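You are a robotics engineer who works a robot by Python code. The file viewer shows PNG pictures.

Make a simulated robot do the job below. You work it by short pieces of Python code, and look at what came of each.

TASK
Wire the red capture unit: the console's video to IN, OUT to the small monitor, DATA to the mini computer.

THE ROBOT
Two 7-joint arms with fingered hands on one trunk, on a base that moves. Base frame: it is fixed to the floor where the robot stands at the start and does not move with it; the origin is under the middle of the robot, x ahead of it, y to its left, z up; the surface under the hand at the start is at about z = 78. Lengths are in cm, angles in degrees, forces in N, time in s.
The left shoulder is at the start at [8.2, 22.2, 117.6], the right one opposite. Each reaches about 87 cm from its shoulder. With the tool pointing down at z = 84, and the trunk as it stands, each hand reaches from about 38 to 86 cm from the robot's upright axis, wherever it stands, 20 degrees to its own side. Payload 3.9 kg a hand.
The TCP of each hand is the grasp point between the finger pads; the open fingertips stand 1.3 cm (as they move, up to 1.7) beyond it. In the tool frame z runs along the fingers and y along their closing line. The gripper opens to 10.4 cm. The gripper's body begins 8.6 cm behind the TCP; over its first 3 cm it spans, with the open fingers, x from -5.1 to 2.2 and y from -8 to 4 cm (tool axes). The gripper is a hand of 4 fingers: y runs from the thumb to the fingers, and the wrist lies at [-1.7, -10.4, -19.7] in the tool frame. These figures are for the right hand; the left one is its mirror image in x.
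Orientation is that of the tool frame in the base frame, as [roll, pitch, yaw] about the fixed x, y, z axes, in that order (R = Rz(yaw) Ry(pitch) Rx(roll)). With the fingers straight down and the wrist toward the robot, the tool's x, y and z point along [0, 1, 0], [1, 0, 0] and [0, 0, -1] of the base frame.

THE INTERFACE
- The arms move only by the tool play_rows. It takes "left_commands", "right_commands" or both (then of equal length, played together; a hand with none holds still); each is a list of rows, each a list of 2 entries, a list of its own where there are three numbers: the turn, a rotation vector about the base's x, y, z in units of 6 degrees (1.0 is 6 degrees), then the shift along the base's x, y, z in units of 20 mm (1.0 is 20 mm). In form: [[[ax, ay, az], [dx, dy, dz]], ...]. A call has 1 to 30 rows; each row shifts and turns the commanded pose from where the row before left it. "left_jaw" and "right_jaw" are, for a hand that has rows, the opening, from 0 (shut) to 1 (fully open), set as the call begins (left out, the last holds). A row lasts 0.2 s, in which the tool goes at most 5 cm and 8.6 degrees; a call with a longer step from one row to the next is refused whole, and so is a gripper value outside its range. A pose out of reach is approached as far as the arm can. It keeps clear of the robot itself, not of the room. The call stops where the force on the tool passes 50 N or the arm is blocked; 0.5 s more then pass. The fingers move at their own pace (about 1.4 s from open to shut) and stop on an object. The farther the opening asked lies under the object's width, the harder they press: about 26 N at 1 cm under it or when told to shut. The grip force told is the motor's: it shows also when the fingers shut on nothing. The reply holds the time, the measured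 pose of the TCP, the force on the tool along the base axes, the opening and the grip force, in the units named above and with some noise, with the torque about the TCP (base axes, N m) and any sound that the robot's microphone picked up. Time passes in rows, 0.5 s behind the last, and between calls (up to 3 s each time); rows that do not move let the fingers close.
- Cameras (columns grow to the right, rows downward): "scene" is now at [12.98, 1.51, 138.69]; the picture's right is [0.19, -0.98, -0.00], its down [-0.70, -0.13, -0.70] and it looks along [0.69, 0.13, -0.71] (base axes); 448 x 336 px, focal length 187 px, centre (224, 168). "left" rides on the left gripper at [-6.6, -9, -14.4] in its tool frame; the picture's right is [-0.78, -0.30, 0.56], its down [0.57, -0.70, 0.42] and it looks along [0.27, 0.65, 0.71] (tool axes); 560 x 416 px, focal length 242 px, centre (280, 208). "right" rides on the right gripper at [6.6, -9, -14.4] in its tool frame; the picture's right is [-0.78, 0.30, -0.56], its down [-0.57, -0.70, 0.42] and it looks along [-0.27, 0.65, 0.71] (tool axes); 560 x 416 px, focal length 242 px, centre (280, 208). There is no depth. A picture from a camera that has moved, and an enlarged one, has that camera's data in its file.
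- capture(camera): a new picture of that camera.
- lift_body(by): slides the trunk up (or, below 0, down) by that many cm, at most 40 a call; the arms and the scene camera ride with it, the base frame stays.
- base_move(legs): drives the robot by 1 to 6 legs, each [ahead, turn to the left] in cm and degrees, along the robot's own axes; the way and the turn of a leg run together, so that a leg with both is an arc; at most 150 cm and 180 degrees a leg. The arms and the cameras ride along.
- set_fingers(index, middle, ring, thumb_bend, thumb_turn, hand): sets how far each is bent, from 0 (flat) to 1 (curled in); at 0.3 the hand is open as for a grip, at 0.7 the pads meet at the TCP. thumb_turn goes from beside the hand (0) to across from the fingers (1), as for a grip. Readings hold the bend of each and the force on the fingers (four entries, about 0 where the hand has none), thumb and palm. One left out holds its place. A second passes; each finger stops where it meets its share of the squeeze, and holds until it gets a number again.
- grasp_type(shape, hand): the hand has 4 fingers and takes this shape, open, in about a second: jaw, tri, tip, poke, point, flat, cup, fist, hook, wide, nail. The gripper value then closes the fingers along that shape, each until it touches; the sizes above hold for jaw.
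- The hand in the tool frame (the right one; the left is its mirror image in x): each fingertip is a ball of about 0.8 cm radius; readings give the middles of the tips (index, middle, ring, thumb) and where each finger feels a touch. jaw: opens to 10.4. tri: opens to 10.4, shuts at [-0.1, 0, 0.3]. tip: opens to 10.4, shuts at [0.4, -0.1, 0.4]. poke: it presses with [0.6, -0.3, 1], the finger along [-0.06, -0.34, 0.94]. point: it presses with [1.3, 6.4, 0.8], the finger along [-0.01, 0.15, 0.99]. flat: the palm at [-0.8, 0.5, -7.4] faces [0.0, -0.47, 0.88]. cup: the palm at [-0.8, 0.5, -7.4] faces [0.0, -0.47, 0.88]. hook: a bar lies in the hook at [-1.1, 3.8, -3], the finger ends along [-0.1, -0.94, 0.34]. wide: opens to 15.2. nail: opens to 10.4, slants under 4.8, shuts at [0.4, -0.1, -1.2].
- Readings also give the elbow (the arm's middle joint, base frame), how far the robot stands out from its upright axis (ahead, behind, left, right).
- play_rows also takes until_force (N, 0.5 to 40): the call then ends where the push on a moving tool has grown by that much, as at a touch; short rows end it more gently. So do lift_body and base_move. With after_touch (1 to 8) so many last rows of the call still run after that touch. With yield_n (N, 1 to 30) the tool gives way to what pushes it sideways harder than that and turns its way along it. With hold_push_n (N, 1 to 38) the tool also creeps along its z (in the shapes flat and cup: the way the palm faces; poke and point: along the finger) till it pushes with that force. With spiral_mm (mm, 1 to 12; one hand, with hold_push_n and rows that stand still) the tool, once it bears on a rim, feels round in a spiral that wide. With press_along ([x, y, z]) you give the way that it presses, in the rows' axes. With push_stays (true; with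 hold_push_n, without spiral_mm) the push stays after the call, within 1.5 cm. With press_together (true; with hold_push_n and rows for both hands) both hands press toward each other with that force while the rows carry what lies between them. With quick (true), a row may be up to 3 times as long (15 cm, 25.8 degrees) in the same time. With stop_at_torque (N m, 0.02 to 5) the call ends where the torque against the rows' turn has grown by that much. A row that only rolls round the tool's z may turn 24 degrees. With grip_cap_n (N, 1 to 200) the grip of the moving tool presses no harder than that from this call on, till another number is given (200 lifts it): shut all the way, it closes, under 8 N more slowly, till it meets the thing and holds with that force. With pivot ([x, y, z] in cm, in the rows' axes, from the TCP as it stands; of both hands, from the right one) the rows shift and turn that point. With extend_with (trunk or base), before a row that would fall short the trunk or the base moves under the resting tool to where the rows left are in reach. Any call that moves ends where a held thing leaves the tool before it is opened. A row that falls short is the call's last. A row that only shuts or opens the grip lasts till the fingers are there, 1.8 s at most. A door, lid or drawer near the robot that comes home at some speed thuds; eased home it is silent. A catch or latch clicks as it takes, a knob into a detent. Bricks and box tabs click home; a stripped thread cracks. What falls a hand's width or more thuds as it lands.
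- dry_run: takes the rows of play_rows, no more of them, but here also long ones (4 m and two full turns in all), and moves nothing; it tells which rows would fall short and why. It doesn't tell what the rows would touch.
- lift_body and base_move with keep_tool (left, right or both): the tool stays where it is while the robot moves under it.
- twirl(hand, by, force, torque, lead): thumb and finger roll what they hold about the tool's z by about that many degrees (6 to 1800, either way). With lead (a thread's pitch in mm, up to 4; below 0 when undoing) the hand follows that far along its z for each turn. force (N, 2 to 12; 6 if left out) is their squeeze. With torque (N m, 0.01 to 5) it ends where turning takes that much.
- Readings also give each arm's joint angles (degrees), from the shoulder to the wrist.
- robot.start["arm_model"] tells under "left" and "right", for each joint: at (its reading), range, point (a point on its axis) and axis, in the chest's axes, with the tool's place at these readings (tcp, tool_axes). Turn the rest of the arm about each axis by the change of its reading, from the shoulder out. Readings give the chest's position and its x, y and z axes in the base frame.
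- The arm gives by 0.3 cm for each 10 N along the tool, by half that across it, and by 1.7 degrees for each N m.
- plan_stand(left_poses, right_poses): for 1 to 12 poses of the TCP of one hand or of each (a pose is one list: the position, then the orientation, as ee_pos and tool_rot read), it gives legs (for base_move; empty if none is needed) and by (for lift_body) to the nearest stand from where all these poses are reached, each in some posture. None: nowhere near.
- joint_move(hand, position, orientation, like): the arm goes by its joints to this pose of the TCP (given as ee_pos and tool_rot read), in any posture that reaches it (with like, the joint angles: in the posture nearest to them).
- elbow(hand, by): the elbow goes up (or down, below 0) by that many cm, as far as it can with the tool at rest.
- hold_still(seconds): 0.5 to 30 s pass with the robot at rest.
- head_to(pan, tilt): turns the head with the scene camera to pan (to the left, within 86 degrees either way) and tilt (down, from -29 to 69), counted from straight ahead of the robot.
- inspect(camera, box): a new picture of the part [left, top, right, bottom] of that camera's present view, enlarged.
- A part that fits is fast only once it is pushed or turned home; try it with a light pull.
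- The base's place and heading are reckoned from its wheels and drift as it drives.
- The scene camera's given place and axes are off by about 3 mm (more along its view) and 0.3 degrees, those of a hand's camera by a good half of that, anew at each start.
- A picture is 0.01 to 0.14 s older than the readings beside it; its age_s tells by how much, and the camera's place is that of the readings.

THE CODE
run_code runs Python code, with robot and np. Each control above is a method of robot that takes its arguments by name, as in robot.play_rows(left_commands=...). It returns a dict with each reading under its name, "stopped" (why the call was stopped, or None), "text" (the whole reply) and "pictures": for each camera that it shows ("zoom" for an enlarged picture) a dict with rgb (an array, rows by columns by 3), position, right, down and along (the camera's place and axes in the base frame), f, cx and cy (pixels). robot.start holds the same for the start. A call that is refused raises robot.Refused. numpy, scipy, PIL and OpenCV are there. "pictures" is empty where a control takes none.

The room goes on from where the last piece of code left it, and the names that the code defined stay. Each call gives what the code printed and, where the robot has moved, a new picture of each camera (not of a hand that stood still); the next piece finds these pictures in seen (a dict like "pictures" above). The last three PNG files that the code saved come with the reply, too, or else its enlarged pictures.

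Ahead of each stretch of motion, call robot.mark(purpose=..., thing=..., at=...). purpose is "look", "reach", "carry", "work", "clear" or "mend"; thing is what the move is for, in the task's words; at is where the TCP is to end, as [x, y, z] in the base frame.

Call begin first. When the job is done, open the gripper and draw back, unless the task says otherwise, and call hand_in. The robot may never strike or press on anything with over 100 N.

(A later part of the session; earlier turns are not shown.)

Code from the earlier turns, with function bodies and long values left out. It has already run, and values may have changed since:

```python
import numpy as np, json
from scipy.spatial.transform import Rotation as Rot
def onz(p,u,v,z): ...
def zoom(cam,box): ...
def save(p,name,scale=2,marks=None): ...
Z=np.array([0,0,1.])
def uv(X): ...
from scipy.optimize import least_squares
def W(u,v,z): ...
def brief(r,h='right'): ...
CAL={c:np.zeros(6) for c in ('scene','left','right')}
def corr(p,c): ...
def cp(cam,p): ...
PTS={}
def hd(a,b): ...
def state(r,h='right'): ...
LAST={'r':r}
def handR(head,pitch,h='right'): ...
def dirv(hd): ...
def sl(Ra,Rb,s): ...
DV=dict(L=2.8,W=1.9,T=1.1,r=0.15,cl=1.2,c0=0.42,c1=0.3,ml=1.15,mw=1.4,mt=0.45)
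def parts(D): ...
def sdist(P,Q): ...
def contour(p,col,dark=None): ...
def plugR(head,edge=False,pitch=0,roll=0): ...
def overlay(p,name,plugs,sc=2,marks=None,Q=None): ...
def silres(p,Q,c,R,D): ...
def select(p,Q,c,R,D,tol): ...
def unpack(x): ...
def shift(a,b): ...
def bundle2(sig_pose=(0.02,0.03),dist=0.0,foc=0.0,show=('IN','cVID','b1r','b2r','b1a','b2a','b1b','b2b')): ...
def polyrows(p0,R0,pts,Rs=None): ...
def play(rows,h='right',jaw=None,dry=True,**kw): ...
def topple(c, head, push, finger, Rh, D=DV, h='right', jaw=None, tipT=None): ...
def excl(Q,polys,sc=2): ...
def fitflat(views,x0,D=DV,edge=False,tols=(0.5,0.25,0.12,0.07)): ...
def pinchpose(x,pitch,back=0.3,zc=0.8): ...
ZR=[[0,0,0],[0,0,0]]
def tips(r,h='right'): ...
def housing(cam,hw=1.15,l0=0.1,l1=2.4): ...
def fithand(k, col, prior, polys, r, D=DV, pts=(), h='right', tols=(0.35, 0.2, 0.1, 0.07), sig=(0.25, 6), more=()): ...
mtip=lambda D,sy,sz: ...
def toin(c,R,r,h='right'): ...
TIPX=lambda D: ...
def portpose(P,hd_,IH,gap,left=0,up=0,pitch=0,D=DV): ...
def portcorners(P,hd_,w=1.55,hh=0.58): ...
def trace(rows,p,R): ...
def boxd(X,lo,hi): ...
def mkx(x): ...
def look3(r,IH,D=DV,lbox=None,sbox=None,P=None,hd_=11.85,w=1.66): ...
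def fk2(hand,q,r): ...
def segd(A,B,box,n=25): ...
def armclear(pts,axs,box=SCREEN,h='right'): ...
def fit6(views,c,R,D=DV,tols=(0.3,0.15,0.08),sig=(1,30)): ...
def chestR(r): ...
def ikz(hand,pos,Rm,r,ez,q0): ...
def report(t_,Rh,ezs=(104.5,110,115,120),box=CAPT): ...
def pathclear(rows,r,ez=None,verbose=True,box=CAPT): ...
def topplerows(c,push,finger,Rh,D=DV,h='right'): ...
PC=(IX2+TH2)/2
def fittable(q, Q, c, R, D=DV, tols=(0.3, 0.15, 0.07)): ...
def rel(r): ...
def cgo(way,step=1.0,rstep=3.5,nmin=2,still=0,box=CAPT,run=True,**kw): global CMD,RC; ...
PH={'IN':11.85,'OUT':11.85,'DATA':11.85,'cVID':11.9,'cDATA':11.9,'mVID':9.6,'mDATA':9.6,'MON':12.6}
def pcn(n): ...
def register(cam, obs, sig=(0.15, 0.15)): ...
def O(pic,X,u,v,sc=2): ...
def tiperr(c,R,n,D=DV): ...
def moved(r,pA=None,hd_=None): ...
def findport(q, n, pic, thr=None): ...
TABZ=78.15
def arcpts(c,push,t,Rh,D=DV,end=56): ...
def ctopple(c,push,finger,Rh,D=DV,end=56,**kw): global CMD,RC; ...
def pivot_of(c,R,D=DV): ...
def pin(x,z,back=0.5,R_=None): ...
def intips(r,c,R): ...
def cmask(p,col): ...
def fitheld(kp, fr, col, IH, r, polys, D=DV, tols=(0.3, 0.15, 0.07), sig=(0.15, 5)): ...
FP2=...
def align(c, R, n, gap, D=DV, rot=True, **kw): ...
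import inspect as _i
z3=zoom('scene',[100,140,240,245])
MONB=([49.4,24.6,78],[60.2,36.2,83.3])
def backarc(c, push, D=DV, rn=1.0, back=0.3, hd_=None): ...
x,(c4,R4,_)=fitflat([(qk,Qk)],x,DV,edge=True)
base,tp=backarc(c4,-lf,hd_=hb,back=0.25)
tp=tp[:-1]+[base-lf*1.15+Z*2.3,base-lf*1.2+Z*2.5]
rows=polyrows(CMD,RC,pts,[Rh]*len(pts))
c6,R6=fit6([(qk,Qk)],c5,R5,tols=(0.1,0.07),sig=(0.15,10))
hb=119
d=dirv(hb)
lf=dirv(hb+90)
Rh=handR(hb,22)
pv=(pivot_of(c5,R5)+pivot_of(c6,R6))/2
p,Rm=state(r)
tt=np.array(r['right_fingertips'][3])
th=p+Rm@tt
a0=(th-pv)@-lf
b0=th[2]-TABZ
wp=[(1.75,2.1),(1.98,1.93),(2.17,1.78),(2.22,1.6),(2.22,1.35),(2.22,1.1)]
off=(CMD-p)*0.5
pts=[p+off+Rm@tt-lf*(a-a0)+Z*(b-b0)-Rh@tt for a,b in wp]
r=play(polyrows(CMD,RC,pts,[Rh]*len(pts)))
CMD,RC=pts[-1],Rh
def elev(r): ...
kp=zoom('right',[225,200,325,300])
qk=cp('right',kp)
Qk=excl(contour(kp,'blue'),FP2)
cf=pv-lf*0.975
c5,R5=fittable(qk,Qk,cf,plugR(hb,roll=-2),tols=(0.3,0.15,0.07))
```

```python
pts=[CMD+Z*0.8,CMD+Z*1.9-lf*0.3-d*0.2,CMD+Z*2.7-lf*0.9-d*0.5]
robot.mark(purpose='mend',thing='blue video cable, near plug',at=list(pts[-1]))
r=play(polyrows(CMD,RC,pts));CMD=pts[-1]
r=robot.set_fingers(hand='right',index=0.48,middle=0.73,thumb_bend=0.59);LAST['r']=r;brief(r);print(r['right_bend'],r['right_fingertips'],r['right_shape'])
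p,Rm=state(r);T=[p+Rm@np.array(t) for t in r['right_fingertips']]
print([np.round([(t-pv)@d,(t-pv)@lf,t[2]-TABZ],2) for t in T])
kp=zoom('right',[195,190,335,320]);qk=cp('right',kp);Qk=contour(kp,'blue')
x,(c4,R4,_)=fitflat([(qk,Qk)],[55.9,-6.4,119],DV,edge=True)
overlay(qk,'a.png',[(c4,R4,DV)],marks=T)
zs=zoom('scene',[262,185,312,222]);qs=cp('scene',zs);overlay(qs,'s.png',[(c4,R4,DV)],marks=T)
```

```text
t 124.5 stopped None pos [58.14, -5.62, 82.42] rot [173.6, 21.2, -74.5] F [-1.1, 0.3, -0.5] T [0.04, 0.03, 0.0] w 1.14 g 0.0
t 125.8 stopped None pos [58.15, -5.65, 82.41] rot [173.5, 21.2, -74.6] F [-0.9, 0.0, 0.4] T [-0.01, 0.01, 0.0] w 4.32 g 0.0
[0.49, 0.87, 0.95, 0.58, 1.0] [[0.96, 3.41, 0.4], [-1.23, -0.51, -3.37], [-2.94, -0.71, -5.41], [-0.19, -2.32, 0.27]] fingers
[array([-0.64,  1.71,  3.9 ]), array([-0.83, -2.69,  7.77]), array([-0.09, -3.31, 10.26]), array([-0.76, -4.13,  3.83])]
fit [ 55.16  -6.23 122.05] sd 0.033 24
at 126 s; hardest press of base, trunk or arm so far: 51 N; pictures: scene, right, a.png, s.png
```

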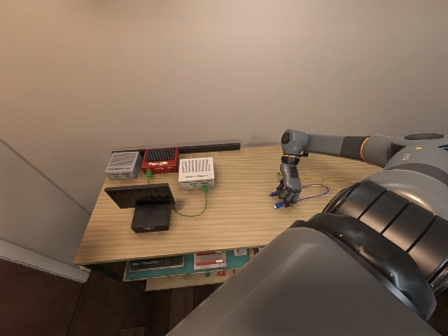

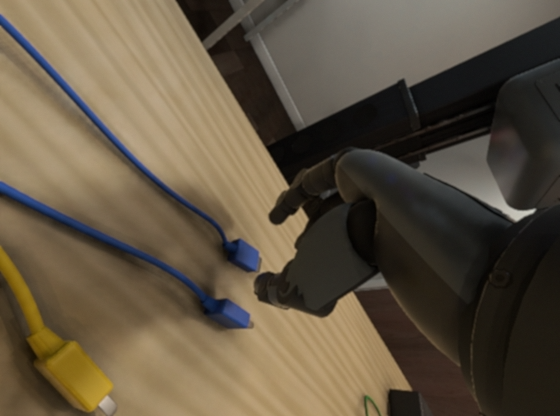

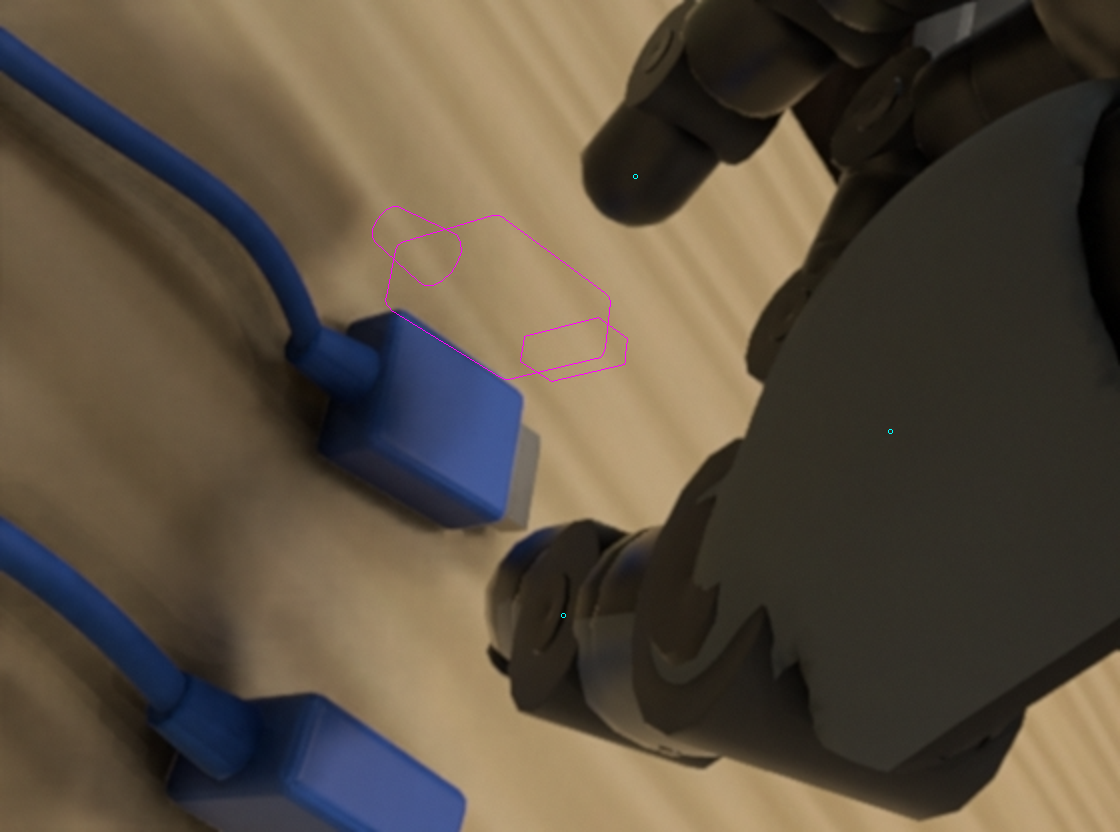

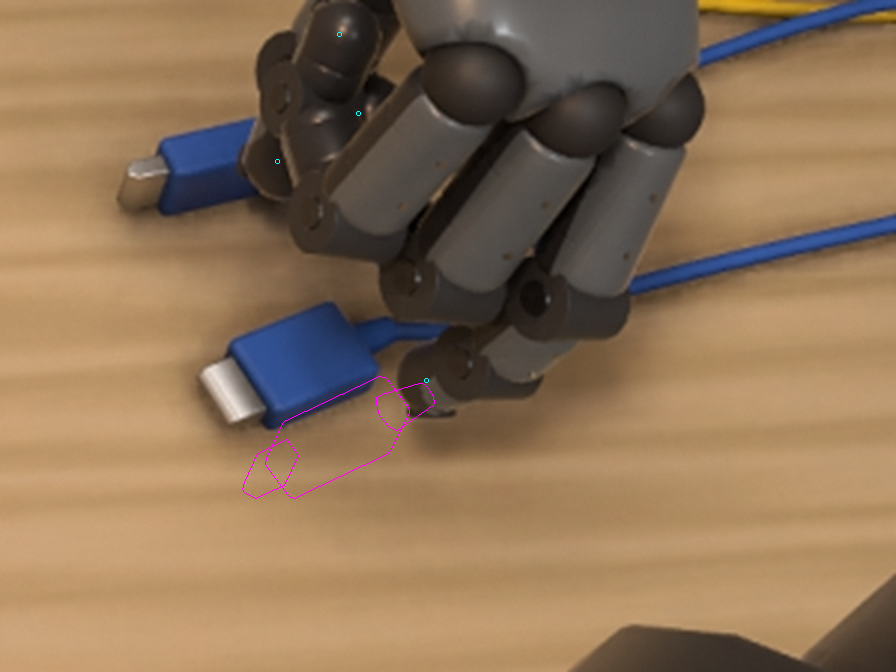

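```python
Qk=contour(kp,'blue')
x,(c5,R5,_)=fitflat([(qk,Qk),(qs,contour(zs,'blue'))],[57.3,-5.6,119]);c6,R6=fittable(qk,Qk,c5,plugR(x[2],roll=-1),tols=(0.15,0.07))
overlay(qk,'b.png',[(c5,R5,DV)])
hb=x[2];d=dirv(hb);lf=dirv(hb+90);Rh=handR(hb,22)
tg=np.array([*(c5-d*0.42-lf*0.22)[:2],TABZ+1.15])-Rh@PC
pts=[CMD+(tg-CMD)*[s,s,w] for s,w in ((0.5,0.1),(0.9,0.3),(1,0.55),(1,0.8),(1,1))]
robot.mark(purpose='reach',thing='blue video cable, near plug',at=list(tg-Z*0.2))
r=play(polyrows(CMD,RC,pts,[sl(RC,Rh,0.5)]+[Rh]*4),jaw=0.33);CMD,RC=tg,Rh;tips(r);print(r['right_shape'],r['right_bend'])
kp=zoom('right',[225,200,325,300]);qk=cp('right',kp);overlay(qk,'a.png',[(c5,R5,DV)]);intips(r,c5,R5)
```

```text
fit [ 57.2   -5.68 118.18] sd 0.029 232
fit [ 57.2   -5.67 118.18  -0.  ] sd 0.022 156
t 127.2 stopped None pos [57.37, -5.65, 79.63] rot [173.5, 21.1, -75.3] F [0.9, -0.2, 0.0] T [-0.03, 0.02, 0.06] w 3.52 g 0.0
tips [array([55.21, -7.03, 79.22]), array([59.83, -4.87, 79.16])] [0.0, 0.0, 0.0, 0.1, 0.0, 0.0] [[0.88, 2.41, 0.37], [-1.04, -0.37, -4.59], [-2.94, -0.71, -5.41], [0.05, -2.61, 0.19]]
tip [0.57, 0.93, 0.95, 0.55, 1.0]
tips in plug [array([-0.25,  2.38,  0.54]), array([-0.53, -2.7 ,  0.48])] touch []
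at 127 s; hardest press of base, trunk or arm so far: 51 N; pictures: scene, right, b.png, a.png
```

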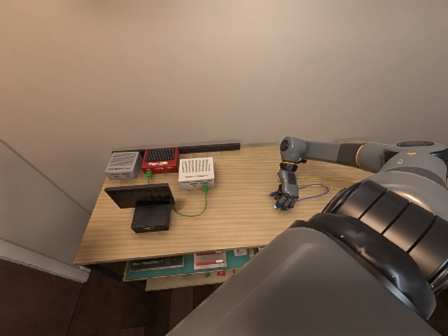

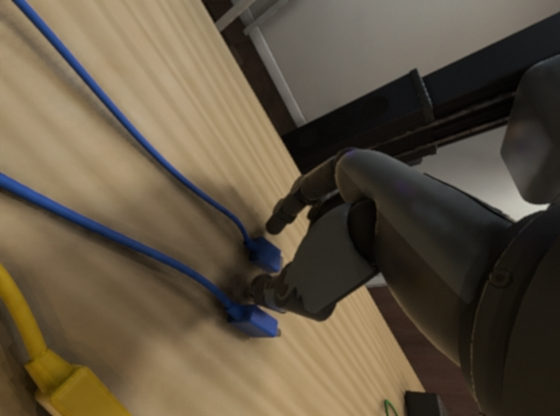

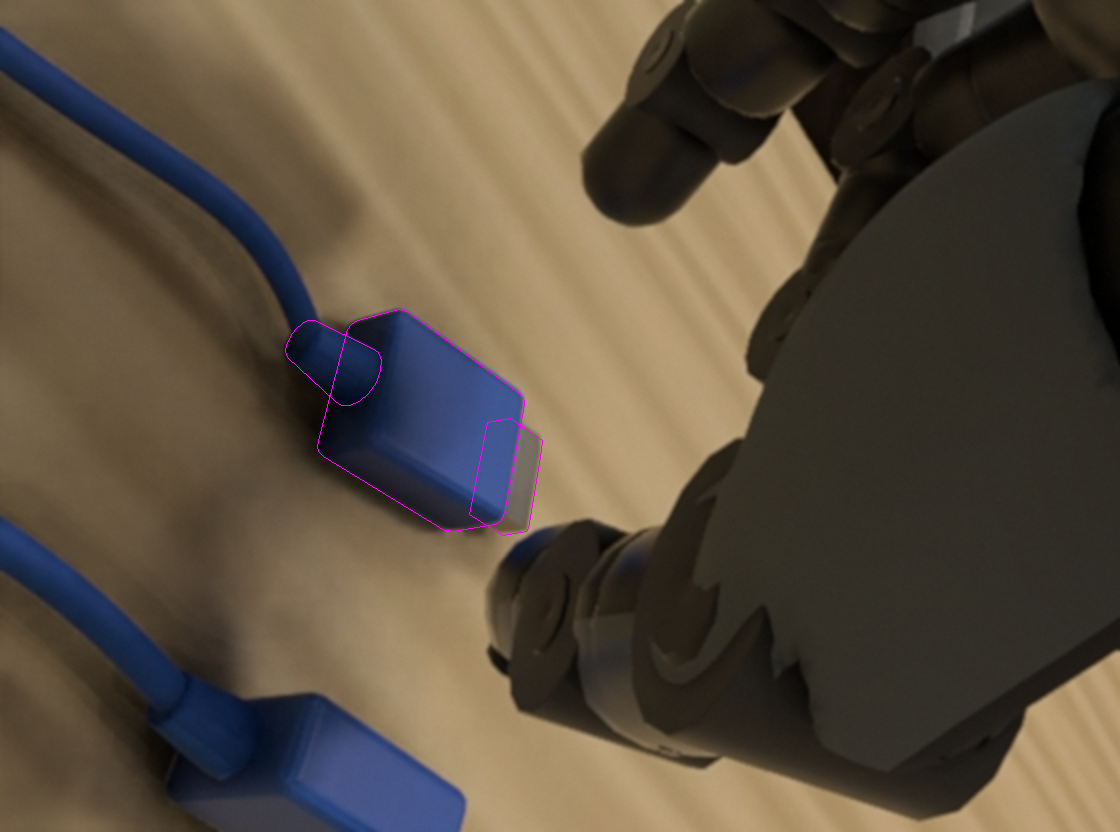

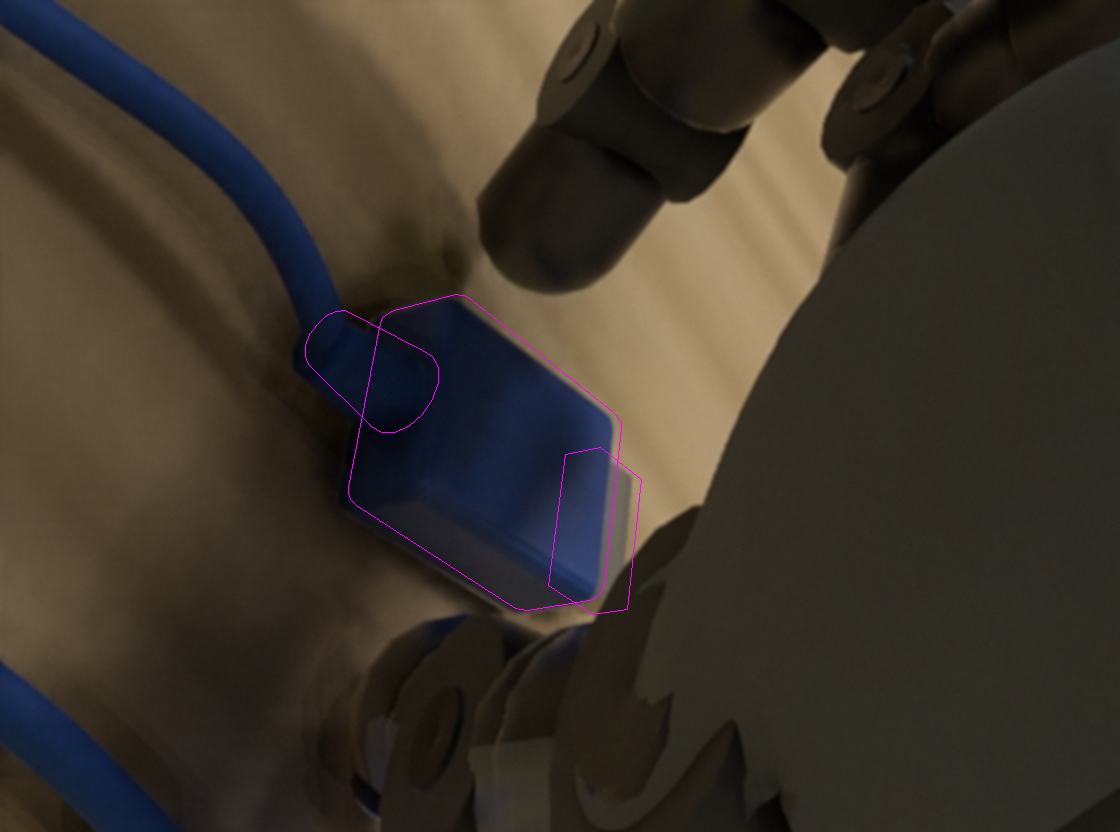

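```python
pts=[CMD-lf*0.1-Z*0.25,CMD-lf*0.12-Z*0.55]
r=play(polyrows(CMD,RC,pts));CMD=pts[-1];tips(r)
r=play([ZR,ZR],jaw=0,grip_cap_n=14);tips(r);elev(r)
kp=zoom('right',[225,200,325,300]);qk=cp('right',kp);Qk=excl(contour(kp,'blue'),FP2)
c6,R6=fit6([(qk,Qk)],c5-lf*0.3,R5,tols=(0.3,0.15,0.07),sig=(0.2,10));intips(r,c6,R6)
overlay(qk,'a.png',[(c6,R6,DV)],Q=Qk)
```

```text
t 127.9 stopped None pos [57.6, -5.75, 79.57] rot [173.7, 21.1, -75.3] F [0.8, -2.0, 8.6] T [0.03, -0.23, -0.04] w 3.5 g 0.0
tips [array([55.44, -7.13, 79.16]), array([59.98, -5.03, 79.17])] [0.0, 0.0, 0.1, 0.0, 8.0, 0.1] [[0.88, 2.41, 0.37], [-1.04, -0.37, -4.59], [-2.94, -0.71, -5.41], [0.06, -2.51, 0.13]]
t 129.8 stopped None pos [57.51, -5.71, 79.51] rot [173.4, 20.9, -75.3] F [-0.1, -0.3, 4.5] T [-0.06, 0.07, 0.08] w 1.4 g 14.1
tips [array([56.45, -6.64, 79.03]), array([58.97, -4.89, 79.19])] [19.2, 0.0, 0.0, 0.1, 14.0, 0.0] [[0.76, 1.23, 0.37], [-1.15, -0.42, -5.27], [-2.97, -0.63, -6.0], [-0.28, -1.66, 0.26]]
index e 45 lf,z 0.29 0.29
thumb e 4 lf,z -0.58 0.04
dx [-0.03  0.14 -0.04  3.97 -3.65  1.6 ] sd [0.09 0.05 0.08 0.91 1.05 0.55] c [57.43 -5.4  78.64] hpr [119.86   1.7   -5.12] lowest 78.00795480125865
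tips in plug [array([-0.57,  1.43,  0.53]), array([-0.31, -1.63,  0.41])] touch [array([-0.61,  1.17,  0.22]), array([-0.33, -1.04,  0.43])]
at 130 s; hardest press of base, trunk or arm so far: 51 N; pictures: scene, right, a.png
```

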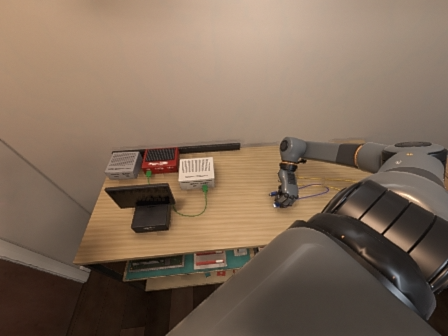

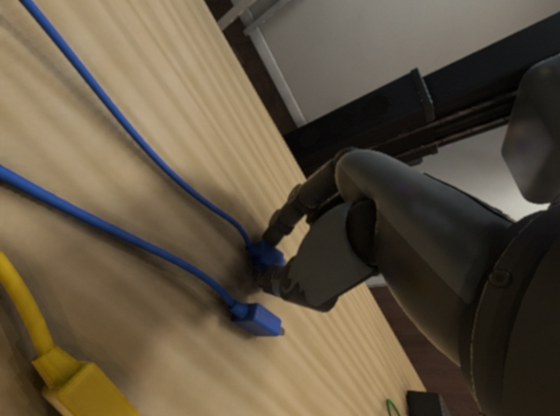

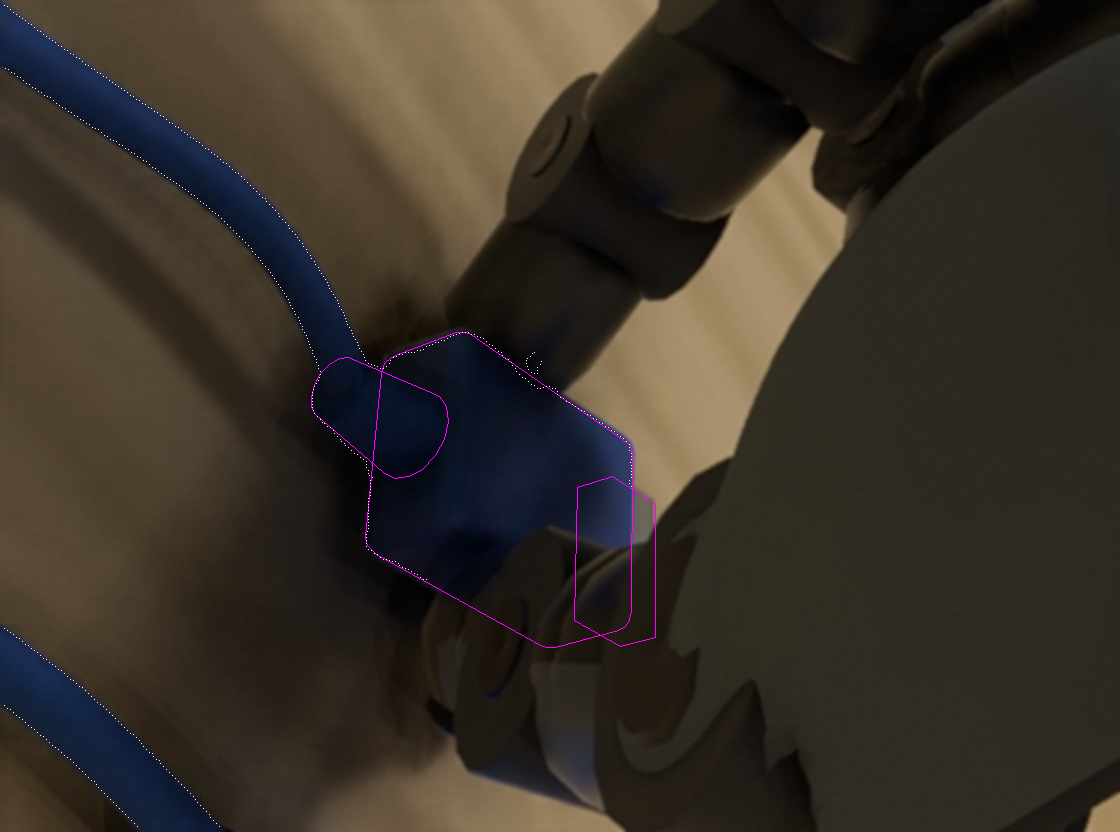

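```python
IH=toin(c6,R6,r)
tM,RM=portpose(PTS['MON'],PH['MON'],IH,1.3,-2.2,0);report(tM,RM,box=MONB)
tE,_=portpose(PTS['MON'],PH['MON'],IH,-0.95);report(tE,RM,box=MONB);print(uv(tM),uv(CMD))
way=[(CMD+Z*2.2,RC),(W(51,-10,84),sl(RC,RM,0.15)),(W(47,8,84.5),sl(RC,RM,0.6))]
robot.mark(purpose='carry',thing='blue video cable, near plug',at=list(tM))
r=cgo(way,step=2.6,rstep=6,box=MONB,jaw=0,grip_cap_n=14);tips(r)
zs=zoom('scene',[190,150,370,285]);save(zs,'s.png',2)
kp=zoom('right',[225,200,325,300]);qk=cp('right',kp);p,Rm=state(r);overlay(qk,'a.png',[(p+Rm@IH[0],Rm@IH[1],DV)])
```

```text
cam 22.2 knuckle 2.8 | ez 105(e0.0): [18.8 22.1 12.7] ez 110(e0.0): [17.3 20.4 13.3] ez 115(e0.0): [15.8 18.8 13.9] ez 120(e0.0): [14.3 17.3 14.1] 
cam 19.8 knuckle 1.6 | ez 105(e0.0): [16.  19.4 10.1] ez 110(e0.0): [14.6 17.5 10.8] ez 115(e0.0): [13.3 15.9 11.3] ez 120(e0.0): [11.9 14.3 11.4] 
[45.07 28.26 81.68] [ 54.83 -18.49  79.25]
min cam,knuckle,forearm,disc,wrist [29.69 14.12 27.69 30.62 22.29] 15
t 133.3 stopped None pos [43.98, 18.3, 84.33] rot [169.3, 20.2, -141.3] F [-0.8, 0.5, -0.4] T [-0.01, -0.03, 0.04] w 1.39 g 6.2
tips [array([42.66, 18.88, 83.94]), array([45.38, 17.22, 83.79])] [7.8, 0.0, 0.1, 0.0, 7.9, 0.0] [[0.76, 1.23, 0.37], [-1.1, -0.28, -5.71], [-3.0, -0.41, -6.47], [-0.2, -1.81, 0.32]]
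at 134 s; hardest press of base, trunk or arm so far: 51 N; pictures: scene, right, s.png, a.png
```

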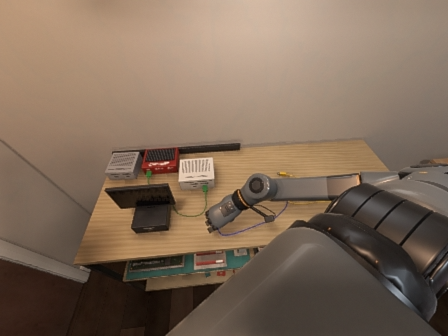

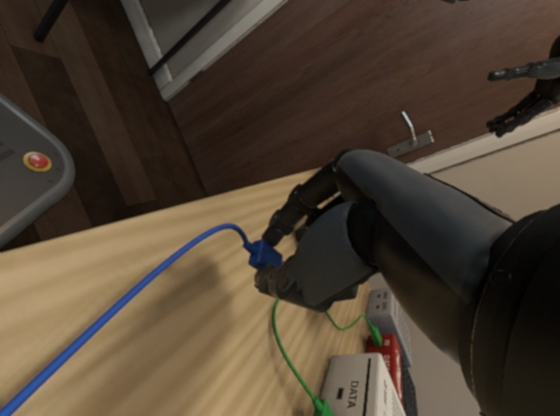

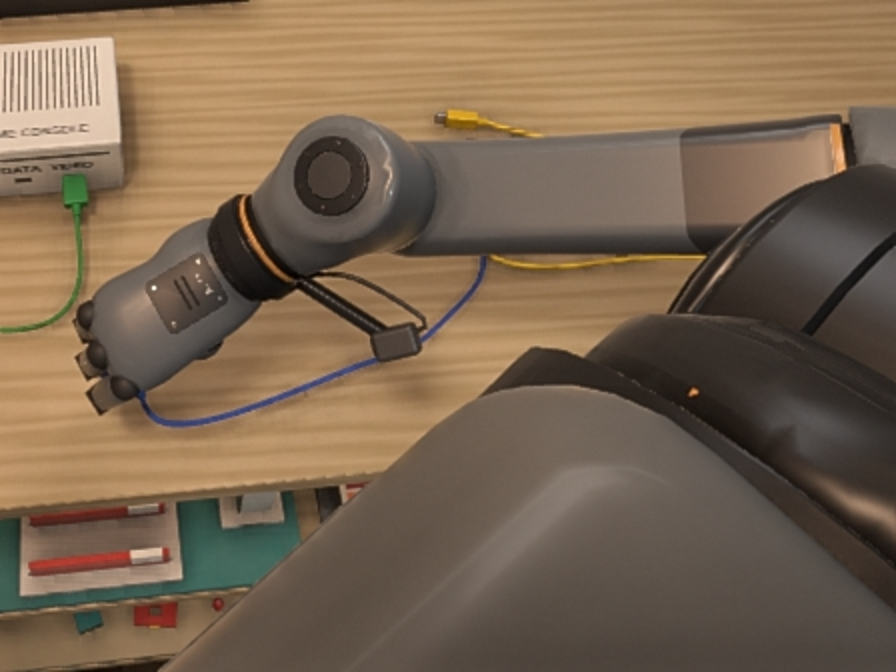

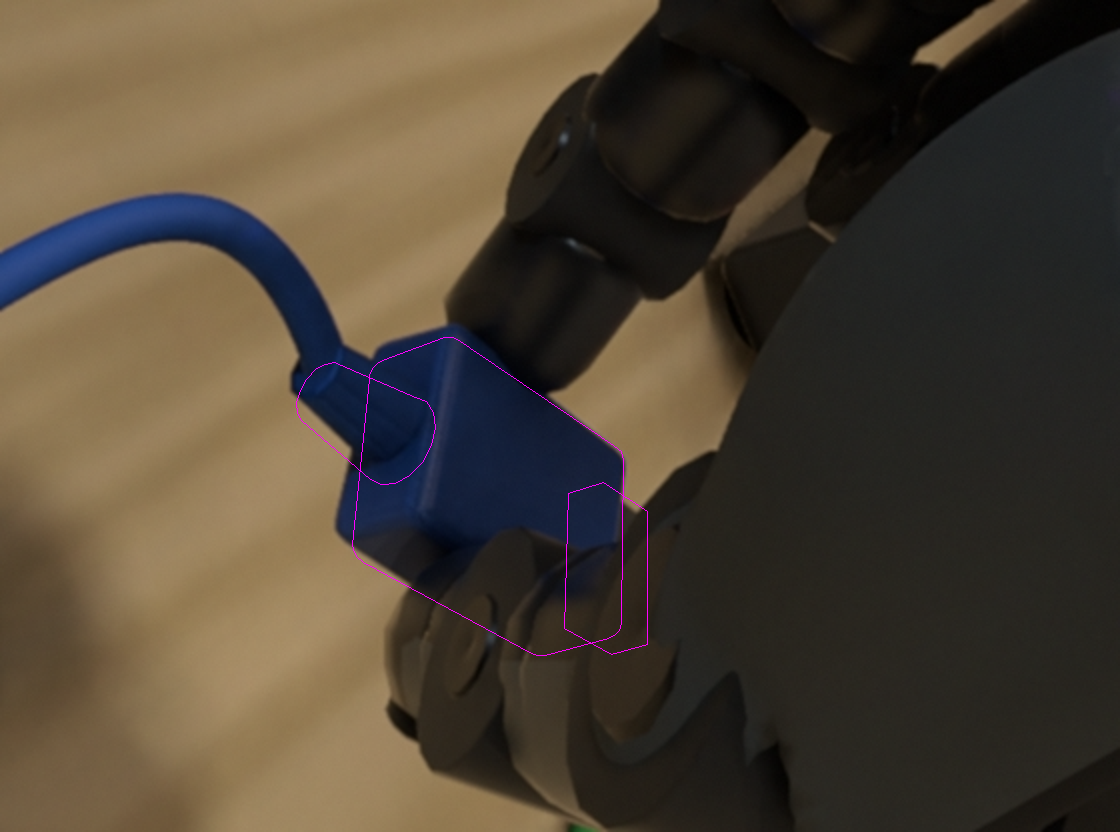

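```python
FP3=[[(500,350),(440,310),(460,200),(700,200),(600,370),(550,392)],[(385,610),(415,580),(470,540),(520,520),(610,540),(700,430),(1120,430),(1120,832),(385,832)],[(335,530),(420,505),(460,550),(410,590)]]
c6,R6,Q,IH2=fitheld(kp,lambda k:cp('right',k),'blue',IH,r,FP3,sig=(0.2,10))
overlay(qk,'a.png',[(c6,R6,DV)],Q=Q);elev(r);print(r['text'])
```

```text
tips in plug [array([-0.59,  1.41,  0.44]), array([-0.18, -1.75,  0.41])] touch [array([-0.55,  0.91,  0.37]), array([-0.28, -1.08,  0.48])]
dx [-0.07 -0.07 -0.01  1.08  3.73 -3.97] sd [0.01 0.13 0.08 0.77 1.22 0.56] hpr [51.11  0.69  2.4 ]
index e 21 lf,z 0.22 0.09
thumb e -14 lf,z -0.36 -0.09
time: 133.3
left_ee_pos: [29.94, 64.86, 114.07]
left_tool_rot: [-180.0, 0.0, 134.4]
left_force: [0.3, 0.2, -0.3]
left_wrist_torque: [-0.02, 0.03, 0.03]
left_width: 10.35
left_gripper_force: 0.0
left_shape: jaw
left_bend: [0.3, 0.3, 0.3, 0.3, 0.98]
left_finger forces: [0.0, 0.1, 0.0, 0.1, 0.0, 0.0]
left_fingertips: [[-1.2, 5.85, 0.3], [1.13, 5.98, 0.38], [3.48, 5.99, -0.04], [-0.02, -6.02, 0.11]]
left_joint angles: [33.6, 27.8, -2.2, 120.7, 26.2, -112.5, 24.5]
left_elbow: [2.4, 49.7, 105.37]
right_ee_pos: [43.98, 18.3, 84.33]
right_tool_rot: [169.3, 20.2, -141.3]
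right_force: [-0.8, 0.5, -0.4]
right_wrist_torque: [-0.01, -0.03, 0.04]
right_width: 1.39
right_gripper_force: 6.2
right_shape: tip
right_bend: [0.66, 1.0, 1.0, 0.63, 1.0]
right_finger forces: [7.8, 0.0, 0.1, 0.0, 7.9, 0.0]
right_fingertips: [[0.76, 1.23, 0.37], [-1.1, -0.28, -5.71], [-3.0, -0.41, -6.47], [-0.2, -1.81, 0.32]]
right_touch: [[0.66, 0.74, 0.41], -, -, [0.0, -1.16, 0.27]]
right_joint angles: [-20.9, 71.2, -25.3, 118.1, -71.0, 29.7, 74.6]
right_elbow: [43.35, -26.33, 114.68]
right joints allow a turn about the tool's z of: [170.0, -250.0]
trunk travel left (down, up): [-69.9, 24.1]
robot x, y, heading: [7.09, 6.85, 44.6]
stands out: [64.3, 23.9, 40.7, 56.9]
chest position: [7.26, 7.0, 124.7]
chest axes: [[0.7149, 0.6992, -0.0001], [-0.6992, 0.7149, 0.0001], [0.0001, 0.0, 1.0]]
head pan, tilt: [-37.9, 50.0]
hardest press of base, trunk or arm so far: 51 N
stops so far: 1
at 134 s; hardest press of base, trunk or arm so far: 51 N; pictures: a.png
```

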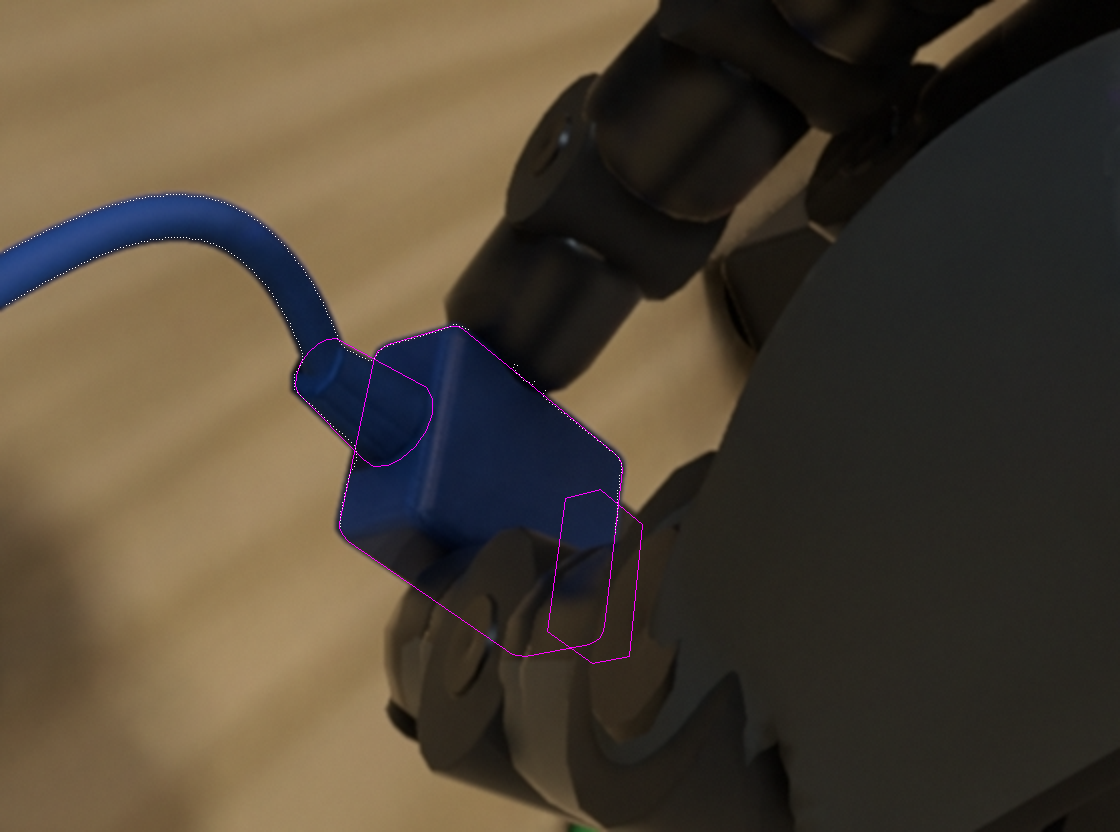

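```python
IH=IH2
tM,RM=portpose(PTS['MON'],PH['MON'],IH,1.3,-2.2,0)
way=[(W(44.8,21,83.2),sl(RC,RM,0.8)),(tM,RM)]
r=cgo(way,step=2.4,rstep=6,box=MONB,jaw=0,grip_cap_n=15);tips(r)
zs=zoom('scene',[190,150,370,285]);save(zs,'s.png',2)
kp=zoom('right',[225,200,325,300]);qk=cp('right',kp);p,Rm=state(r);overlay(qk,'a.png',[(p+Rm@IH[0],Rm@IH[1],DV)],marks=pcn('MON'))
```

```text
min cam,knuckle,forearm,disc,wrist [21.69  2.89 12.64 12.47 12.98] 11
t 138.6 stopped None pos [37.47, 37.74, 81.54] rot [171.9, 20.0, -179.7] F [-0.1, 0.2, 0.1] T [-0.04, 0.02, 0.0] w 1.34 g 6.5
tips [array([36.82, 39.01, 81.1 ]), array([37.86, 36.  , 81.07])] [6.6, 0.0, 0.1, 0.0, 6.8, 0.0] [[0.76, 1.23, 0.37], [-1.1, -0.28, -5.71], [-3.0, -0.41, -6.47], [-0.2, -1.81, 0.32]]
at 139 s; hardest press of base, trunk or arm so far: 51 N; pictures: scene, right, s.png, a.png
```

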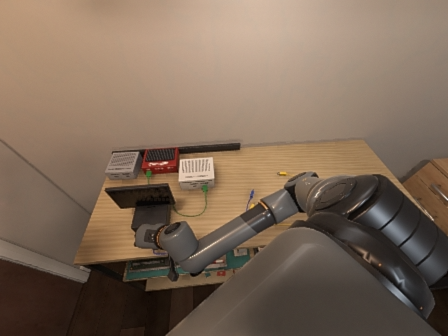

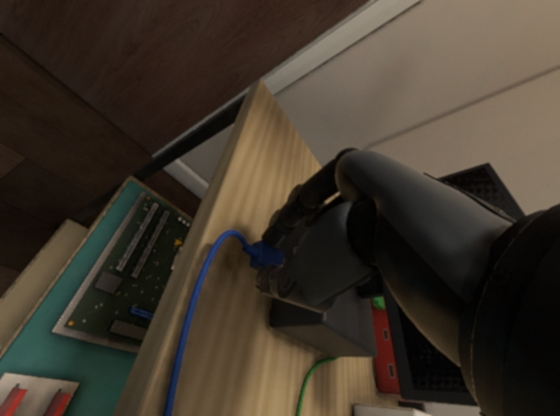

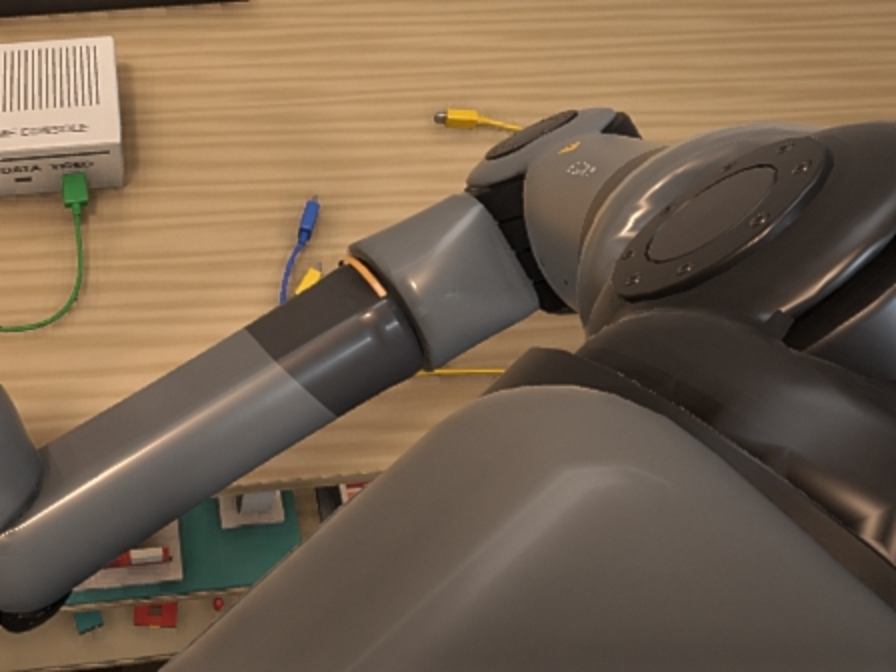

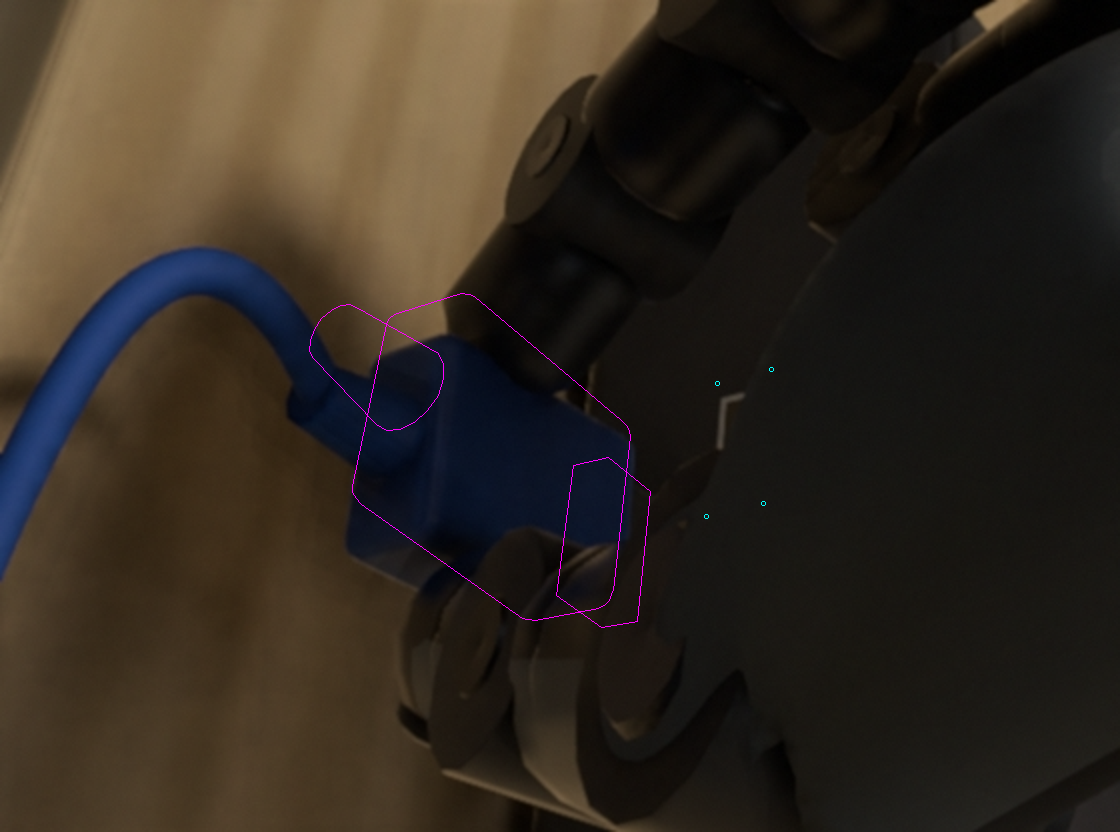

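```python
print(list(r['pictures'].keys()),list(robot.start['pictures'].keys()))
def camtool(pic,r,h='right'):
    p,Rm=state(r,h);M=np.c_[pic['right'],pic['down'],pic['along']];return Rm.T@(np.array(pic['position'])-p),Rm.T@M
for nm,pic,rr in (('start',robot.start['pictures']['right'],robot.start),('seen',seen['right'],r),('kp',kp,r)):
    a,b=camtool(pic,rr);print(nm,np.round(a,3),np.round(b.T,4).tolist())
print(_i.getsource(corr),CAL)
kz=zoom('right',[270,225,310,265]);im=np.asarray(kz['rgb']).astype(float);kz2=dict(kz);kz2['rgb']=np.clip(im*3,0,255);save(dict(cp('right',kz),rgb=kz2['rgb']),'b.png',2,marks=pcn('MON'))
```

```text
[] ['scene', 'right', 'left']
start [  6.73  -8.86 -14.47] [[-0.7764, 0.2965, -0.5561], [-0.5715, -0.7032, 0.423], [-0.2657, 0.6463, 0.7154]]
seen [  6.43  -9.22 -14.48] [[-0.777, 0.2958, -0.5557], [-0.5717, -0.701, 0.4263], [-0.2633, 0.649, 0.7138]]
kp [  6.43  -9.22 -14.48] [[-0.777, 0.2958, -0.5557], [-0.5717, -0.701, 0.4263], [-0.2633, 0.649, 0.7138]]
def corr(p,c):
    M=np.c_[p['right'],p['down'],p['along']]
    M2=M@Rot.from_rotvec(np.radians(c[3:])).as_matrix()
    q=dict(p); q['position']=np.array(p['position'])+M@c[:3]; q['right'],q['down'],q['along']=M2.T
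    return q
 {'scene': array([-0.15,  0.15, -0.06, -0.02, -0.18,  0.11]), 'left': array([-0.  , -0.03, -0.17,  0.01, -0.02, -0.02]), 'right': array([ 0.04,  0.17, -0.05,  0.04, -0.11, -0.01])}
at 139 s; hardest press of base, trunk or arm so far: 51 N; pictures: b.png
```

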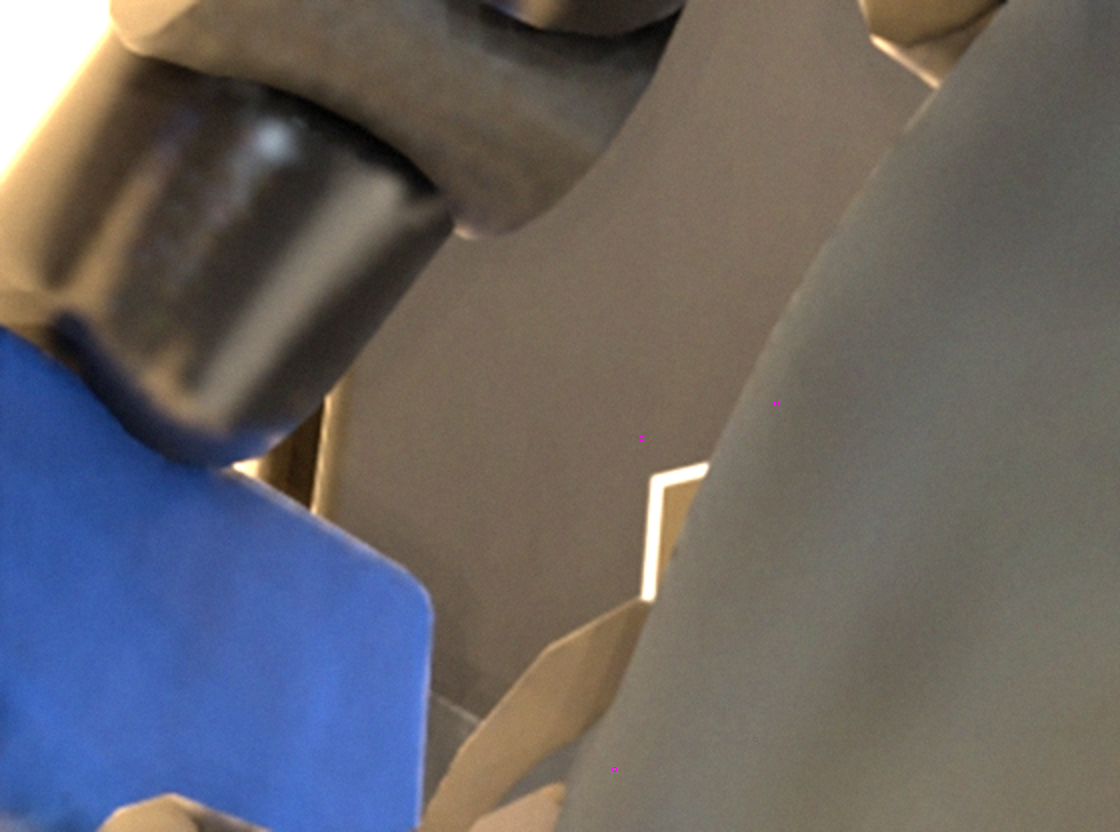

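```python
CT_p=np.array([6.6,-9,-14.4]);CT_M=Rot.from_matrix([camtool(robot.start['pictures']['right'],robot.start)[1],camtool(kp,r)[1]]).mean().as_matrix()
def toolof(pic):
    M=np.c_[pic['right'],pic['down'],pic['along']];Rm=M@CT_M.T;return np.array(pic['position'])-Rm@CT_p,Rm
def best(pic,r,cmd=True):
    ps=[toolof(pic),state(r)]+([(CMD,RC)] if cmd else [])
    return np.mean([a for a,b in ps],0),Rot.from_matrix([b for a,b in ps]).mean().as_matrix()
def posed(pic,p,Rm):
    q=dict(pic);q['position']=p+Rm@CT_p;q['right'],q['down'],q['along']=(Rm@CT_M).T;return cp('right',q)
def fitin(pic,col,IH,r,polys,D=DV,tols=(0.3,0.15,0.07),sig=(0.2,8)):
    # held plug in the tool's own frame
    q0=posed(pic,np.zeros(3),np.eye(3));Q=excl(contour(pic,col),polys);c0,R0=IH
    mid=np.mean([r['right_fingertips'][i] for i in (0,3)]+[t for t in r['right_touch'] if t is not None],0)
    mk=lambda x:(c0+x[:3],Rot.from_rotvec(np.radians(x[3:6])).as_matrix()@R0,D);x=np.zeros(6)
    for tol in tols:
        QQ=select(q0,Q,*mk(x),tol)
        f=lambda x:np.r_[silres(q0,QQ,*mk(x))/0.02*np.sqrt(25/max(25,len(QQ))),x/np.repeat(sig,3),(mid-mk(x)[0])@mk(x)[1][:,1]/0.06]
        s_=least_squares(f,x,loss='soft_l1',x_scale=[1,1,1,20,20,20],max_nfev=30);x=s_.x
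    c,R,_=mk(x);print('dx',x,'sd',np.sqrt(np.diag(np.linalg.inv(s_.jac.T@s_.jac))),'tips',[R.T@(np.array(r['right_fingertips'][i])-c) for i in (0,3)],'touch',[R.T@(np.array(t)-c) for t in r['right_touch'] if t is not None])
    return (c,R),Q,q0
FP4=[[(500,365),(440,320),(460,200),(700,200),(600,370),(555,400)],[(395,620),(425,580),(470,555),(510,520),(610,540),(700,430),(1120,430),(1120,832),(385,832)],[(350,552),(425,525),(460,560),(415,595)]]
IH3,Q,q0=fitin(kp,'blue',IH,r,FP4);overlay(q0,'a.png',[(*IH3,DV)],Q=Q)
q3=cp('scene',z3);obs=sum([findport(q3,n,z3) for n in ()],[])
save(q3,'s.png',2,marks=np.concatenate([pcn(n) for n in ('DATA','OUT','mDATA','mVID','MON','cDATA')]))
pb,Rb=best(kz,r);print(toolof(kz)[0],state(r)[0],CMD)
qz=posed(kz,pb,Rb);X=onz(qz,650/2,475/2,80.84-0.355);Pm=X-dirv(11.9+90)*0.83+Z*0.355;print('port by hand cam',Pm,PTS['MON'],uv(Pm),uv(PTS['MON']))
for u,v in ((322,400),(312,510)): print('base foot',uv(onz(qz,u/2,v/2,TABZ)))
```

```text
dx [-0.04 -0.06  0.21 -0.72 -4.89 -4.11] sd [0.04 0.07 0.1  1.24 0.95 0.5 ] tips [array([-0.54,  1.48,  0.73]), array([-0.33, -1.7 ,  0.59])] touch [array([-0.53,  1.02,  0.61]), array([-0.47, -0.99,  0.58])]
[37.59 37.54 81.65] [37.47 37.74 81.54] [37.63 37.71 81.68]
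port by hand cam [40.94 40.53 80.84] [40.93 40.62 80.8 ] [49.01 30.28 80.84] [49.02 30.37 80.8 ]
base foot [49.57 32.38 78.15]
base foot [49.59 31.78 78.15]
at 139 s; hardest press of base, trunk or arm so far: 51 N; pictures: a.png, s.png
```

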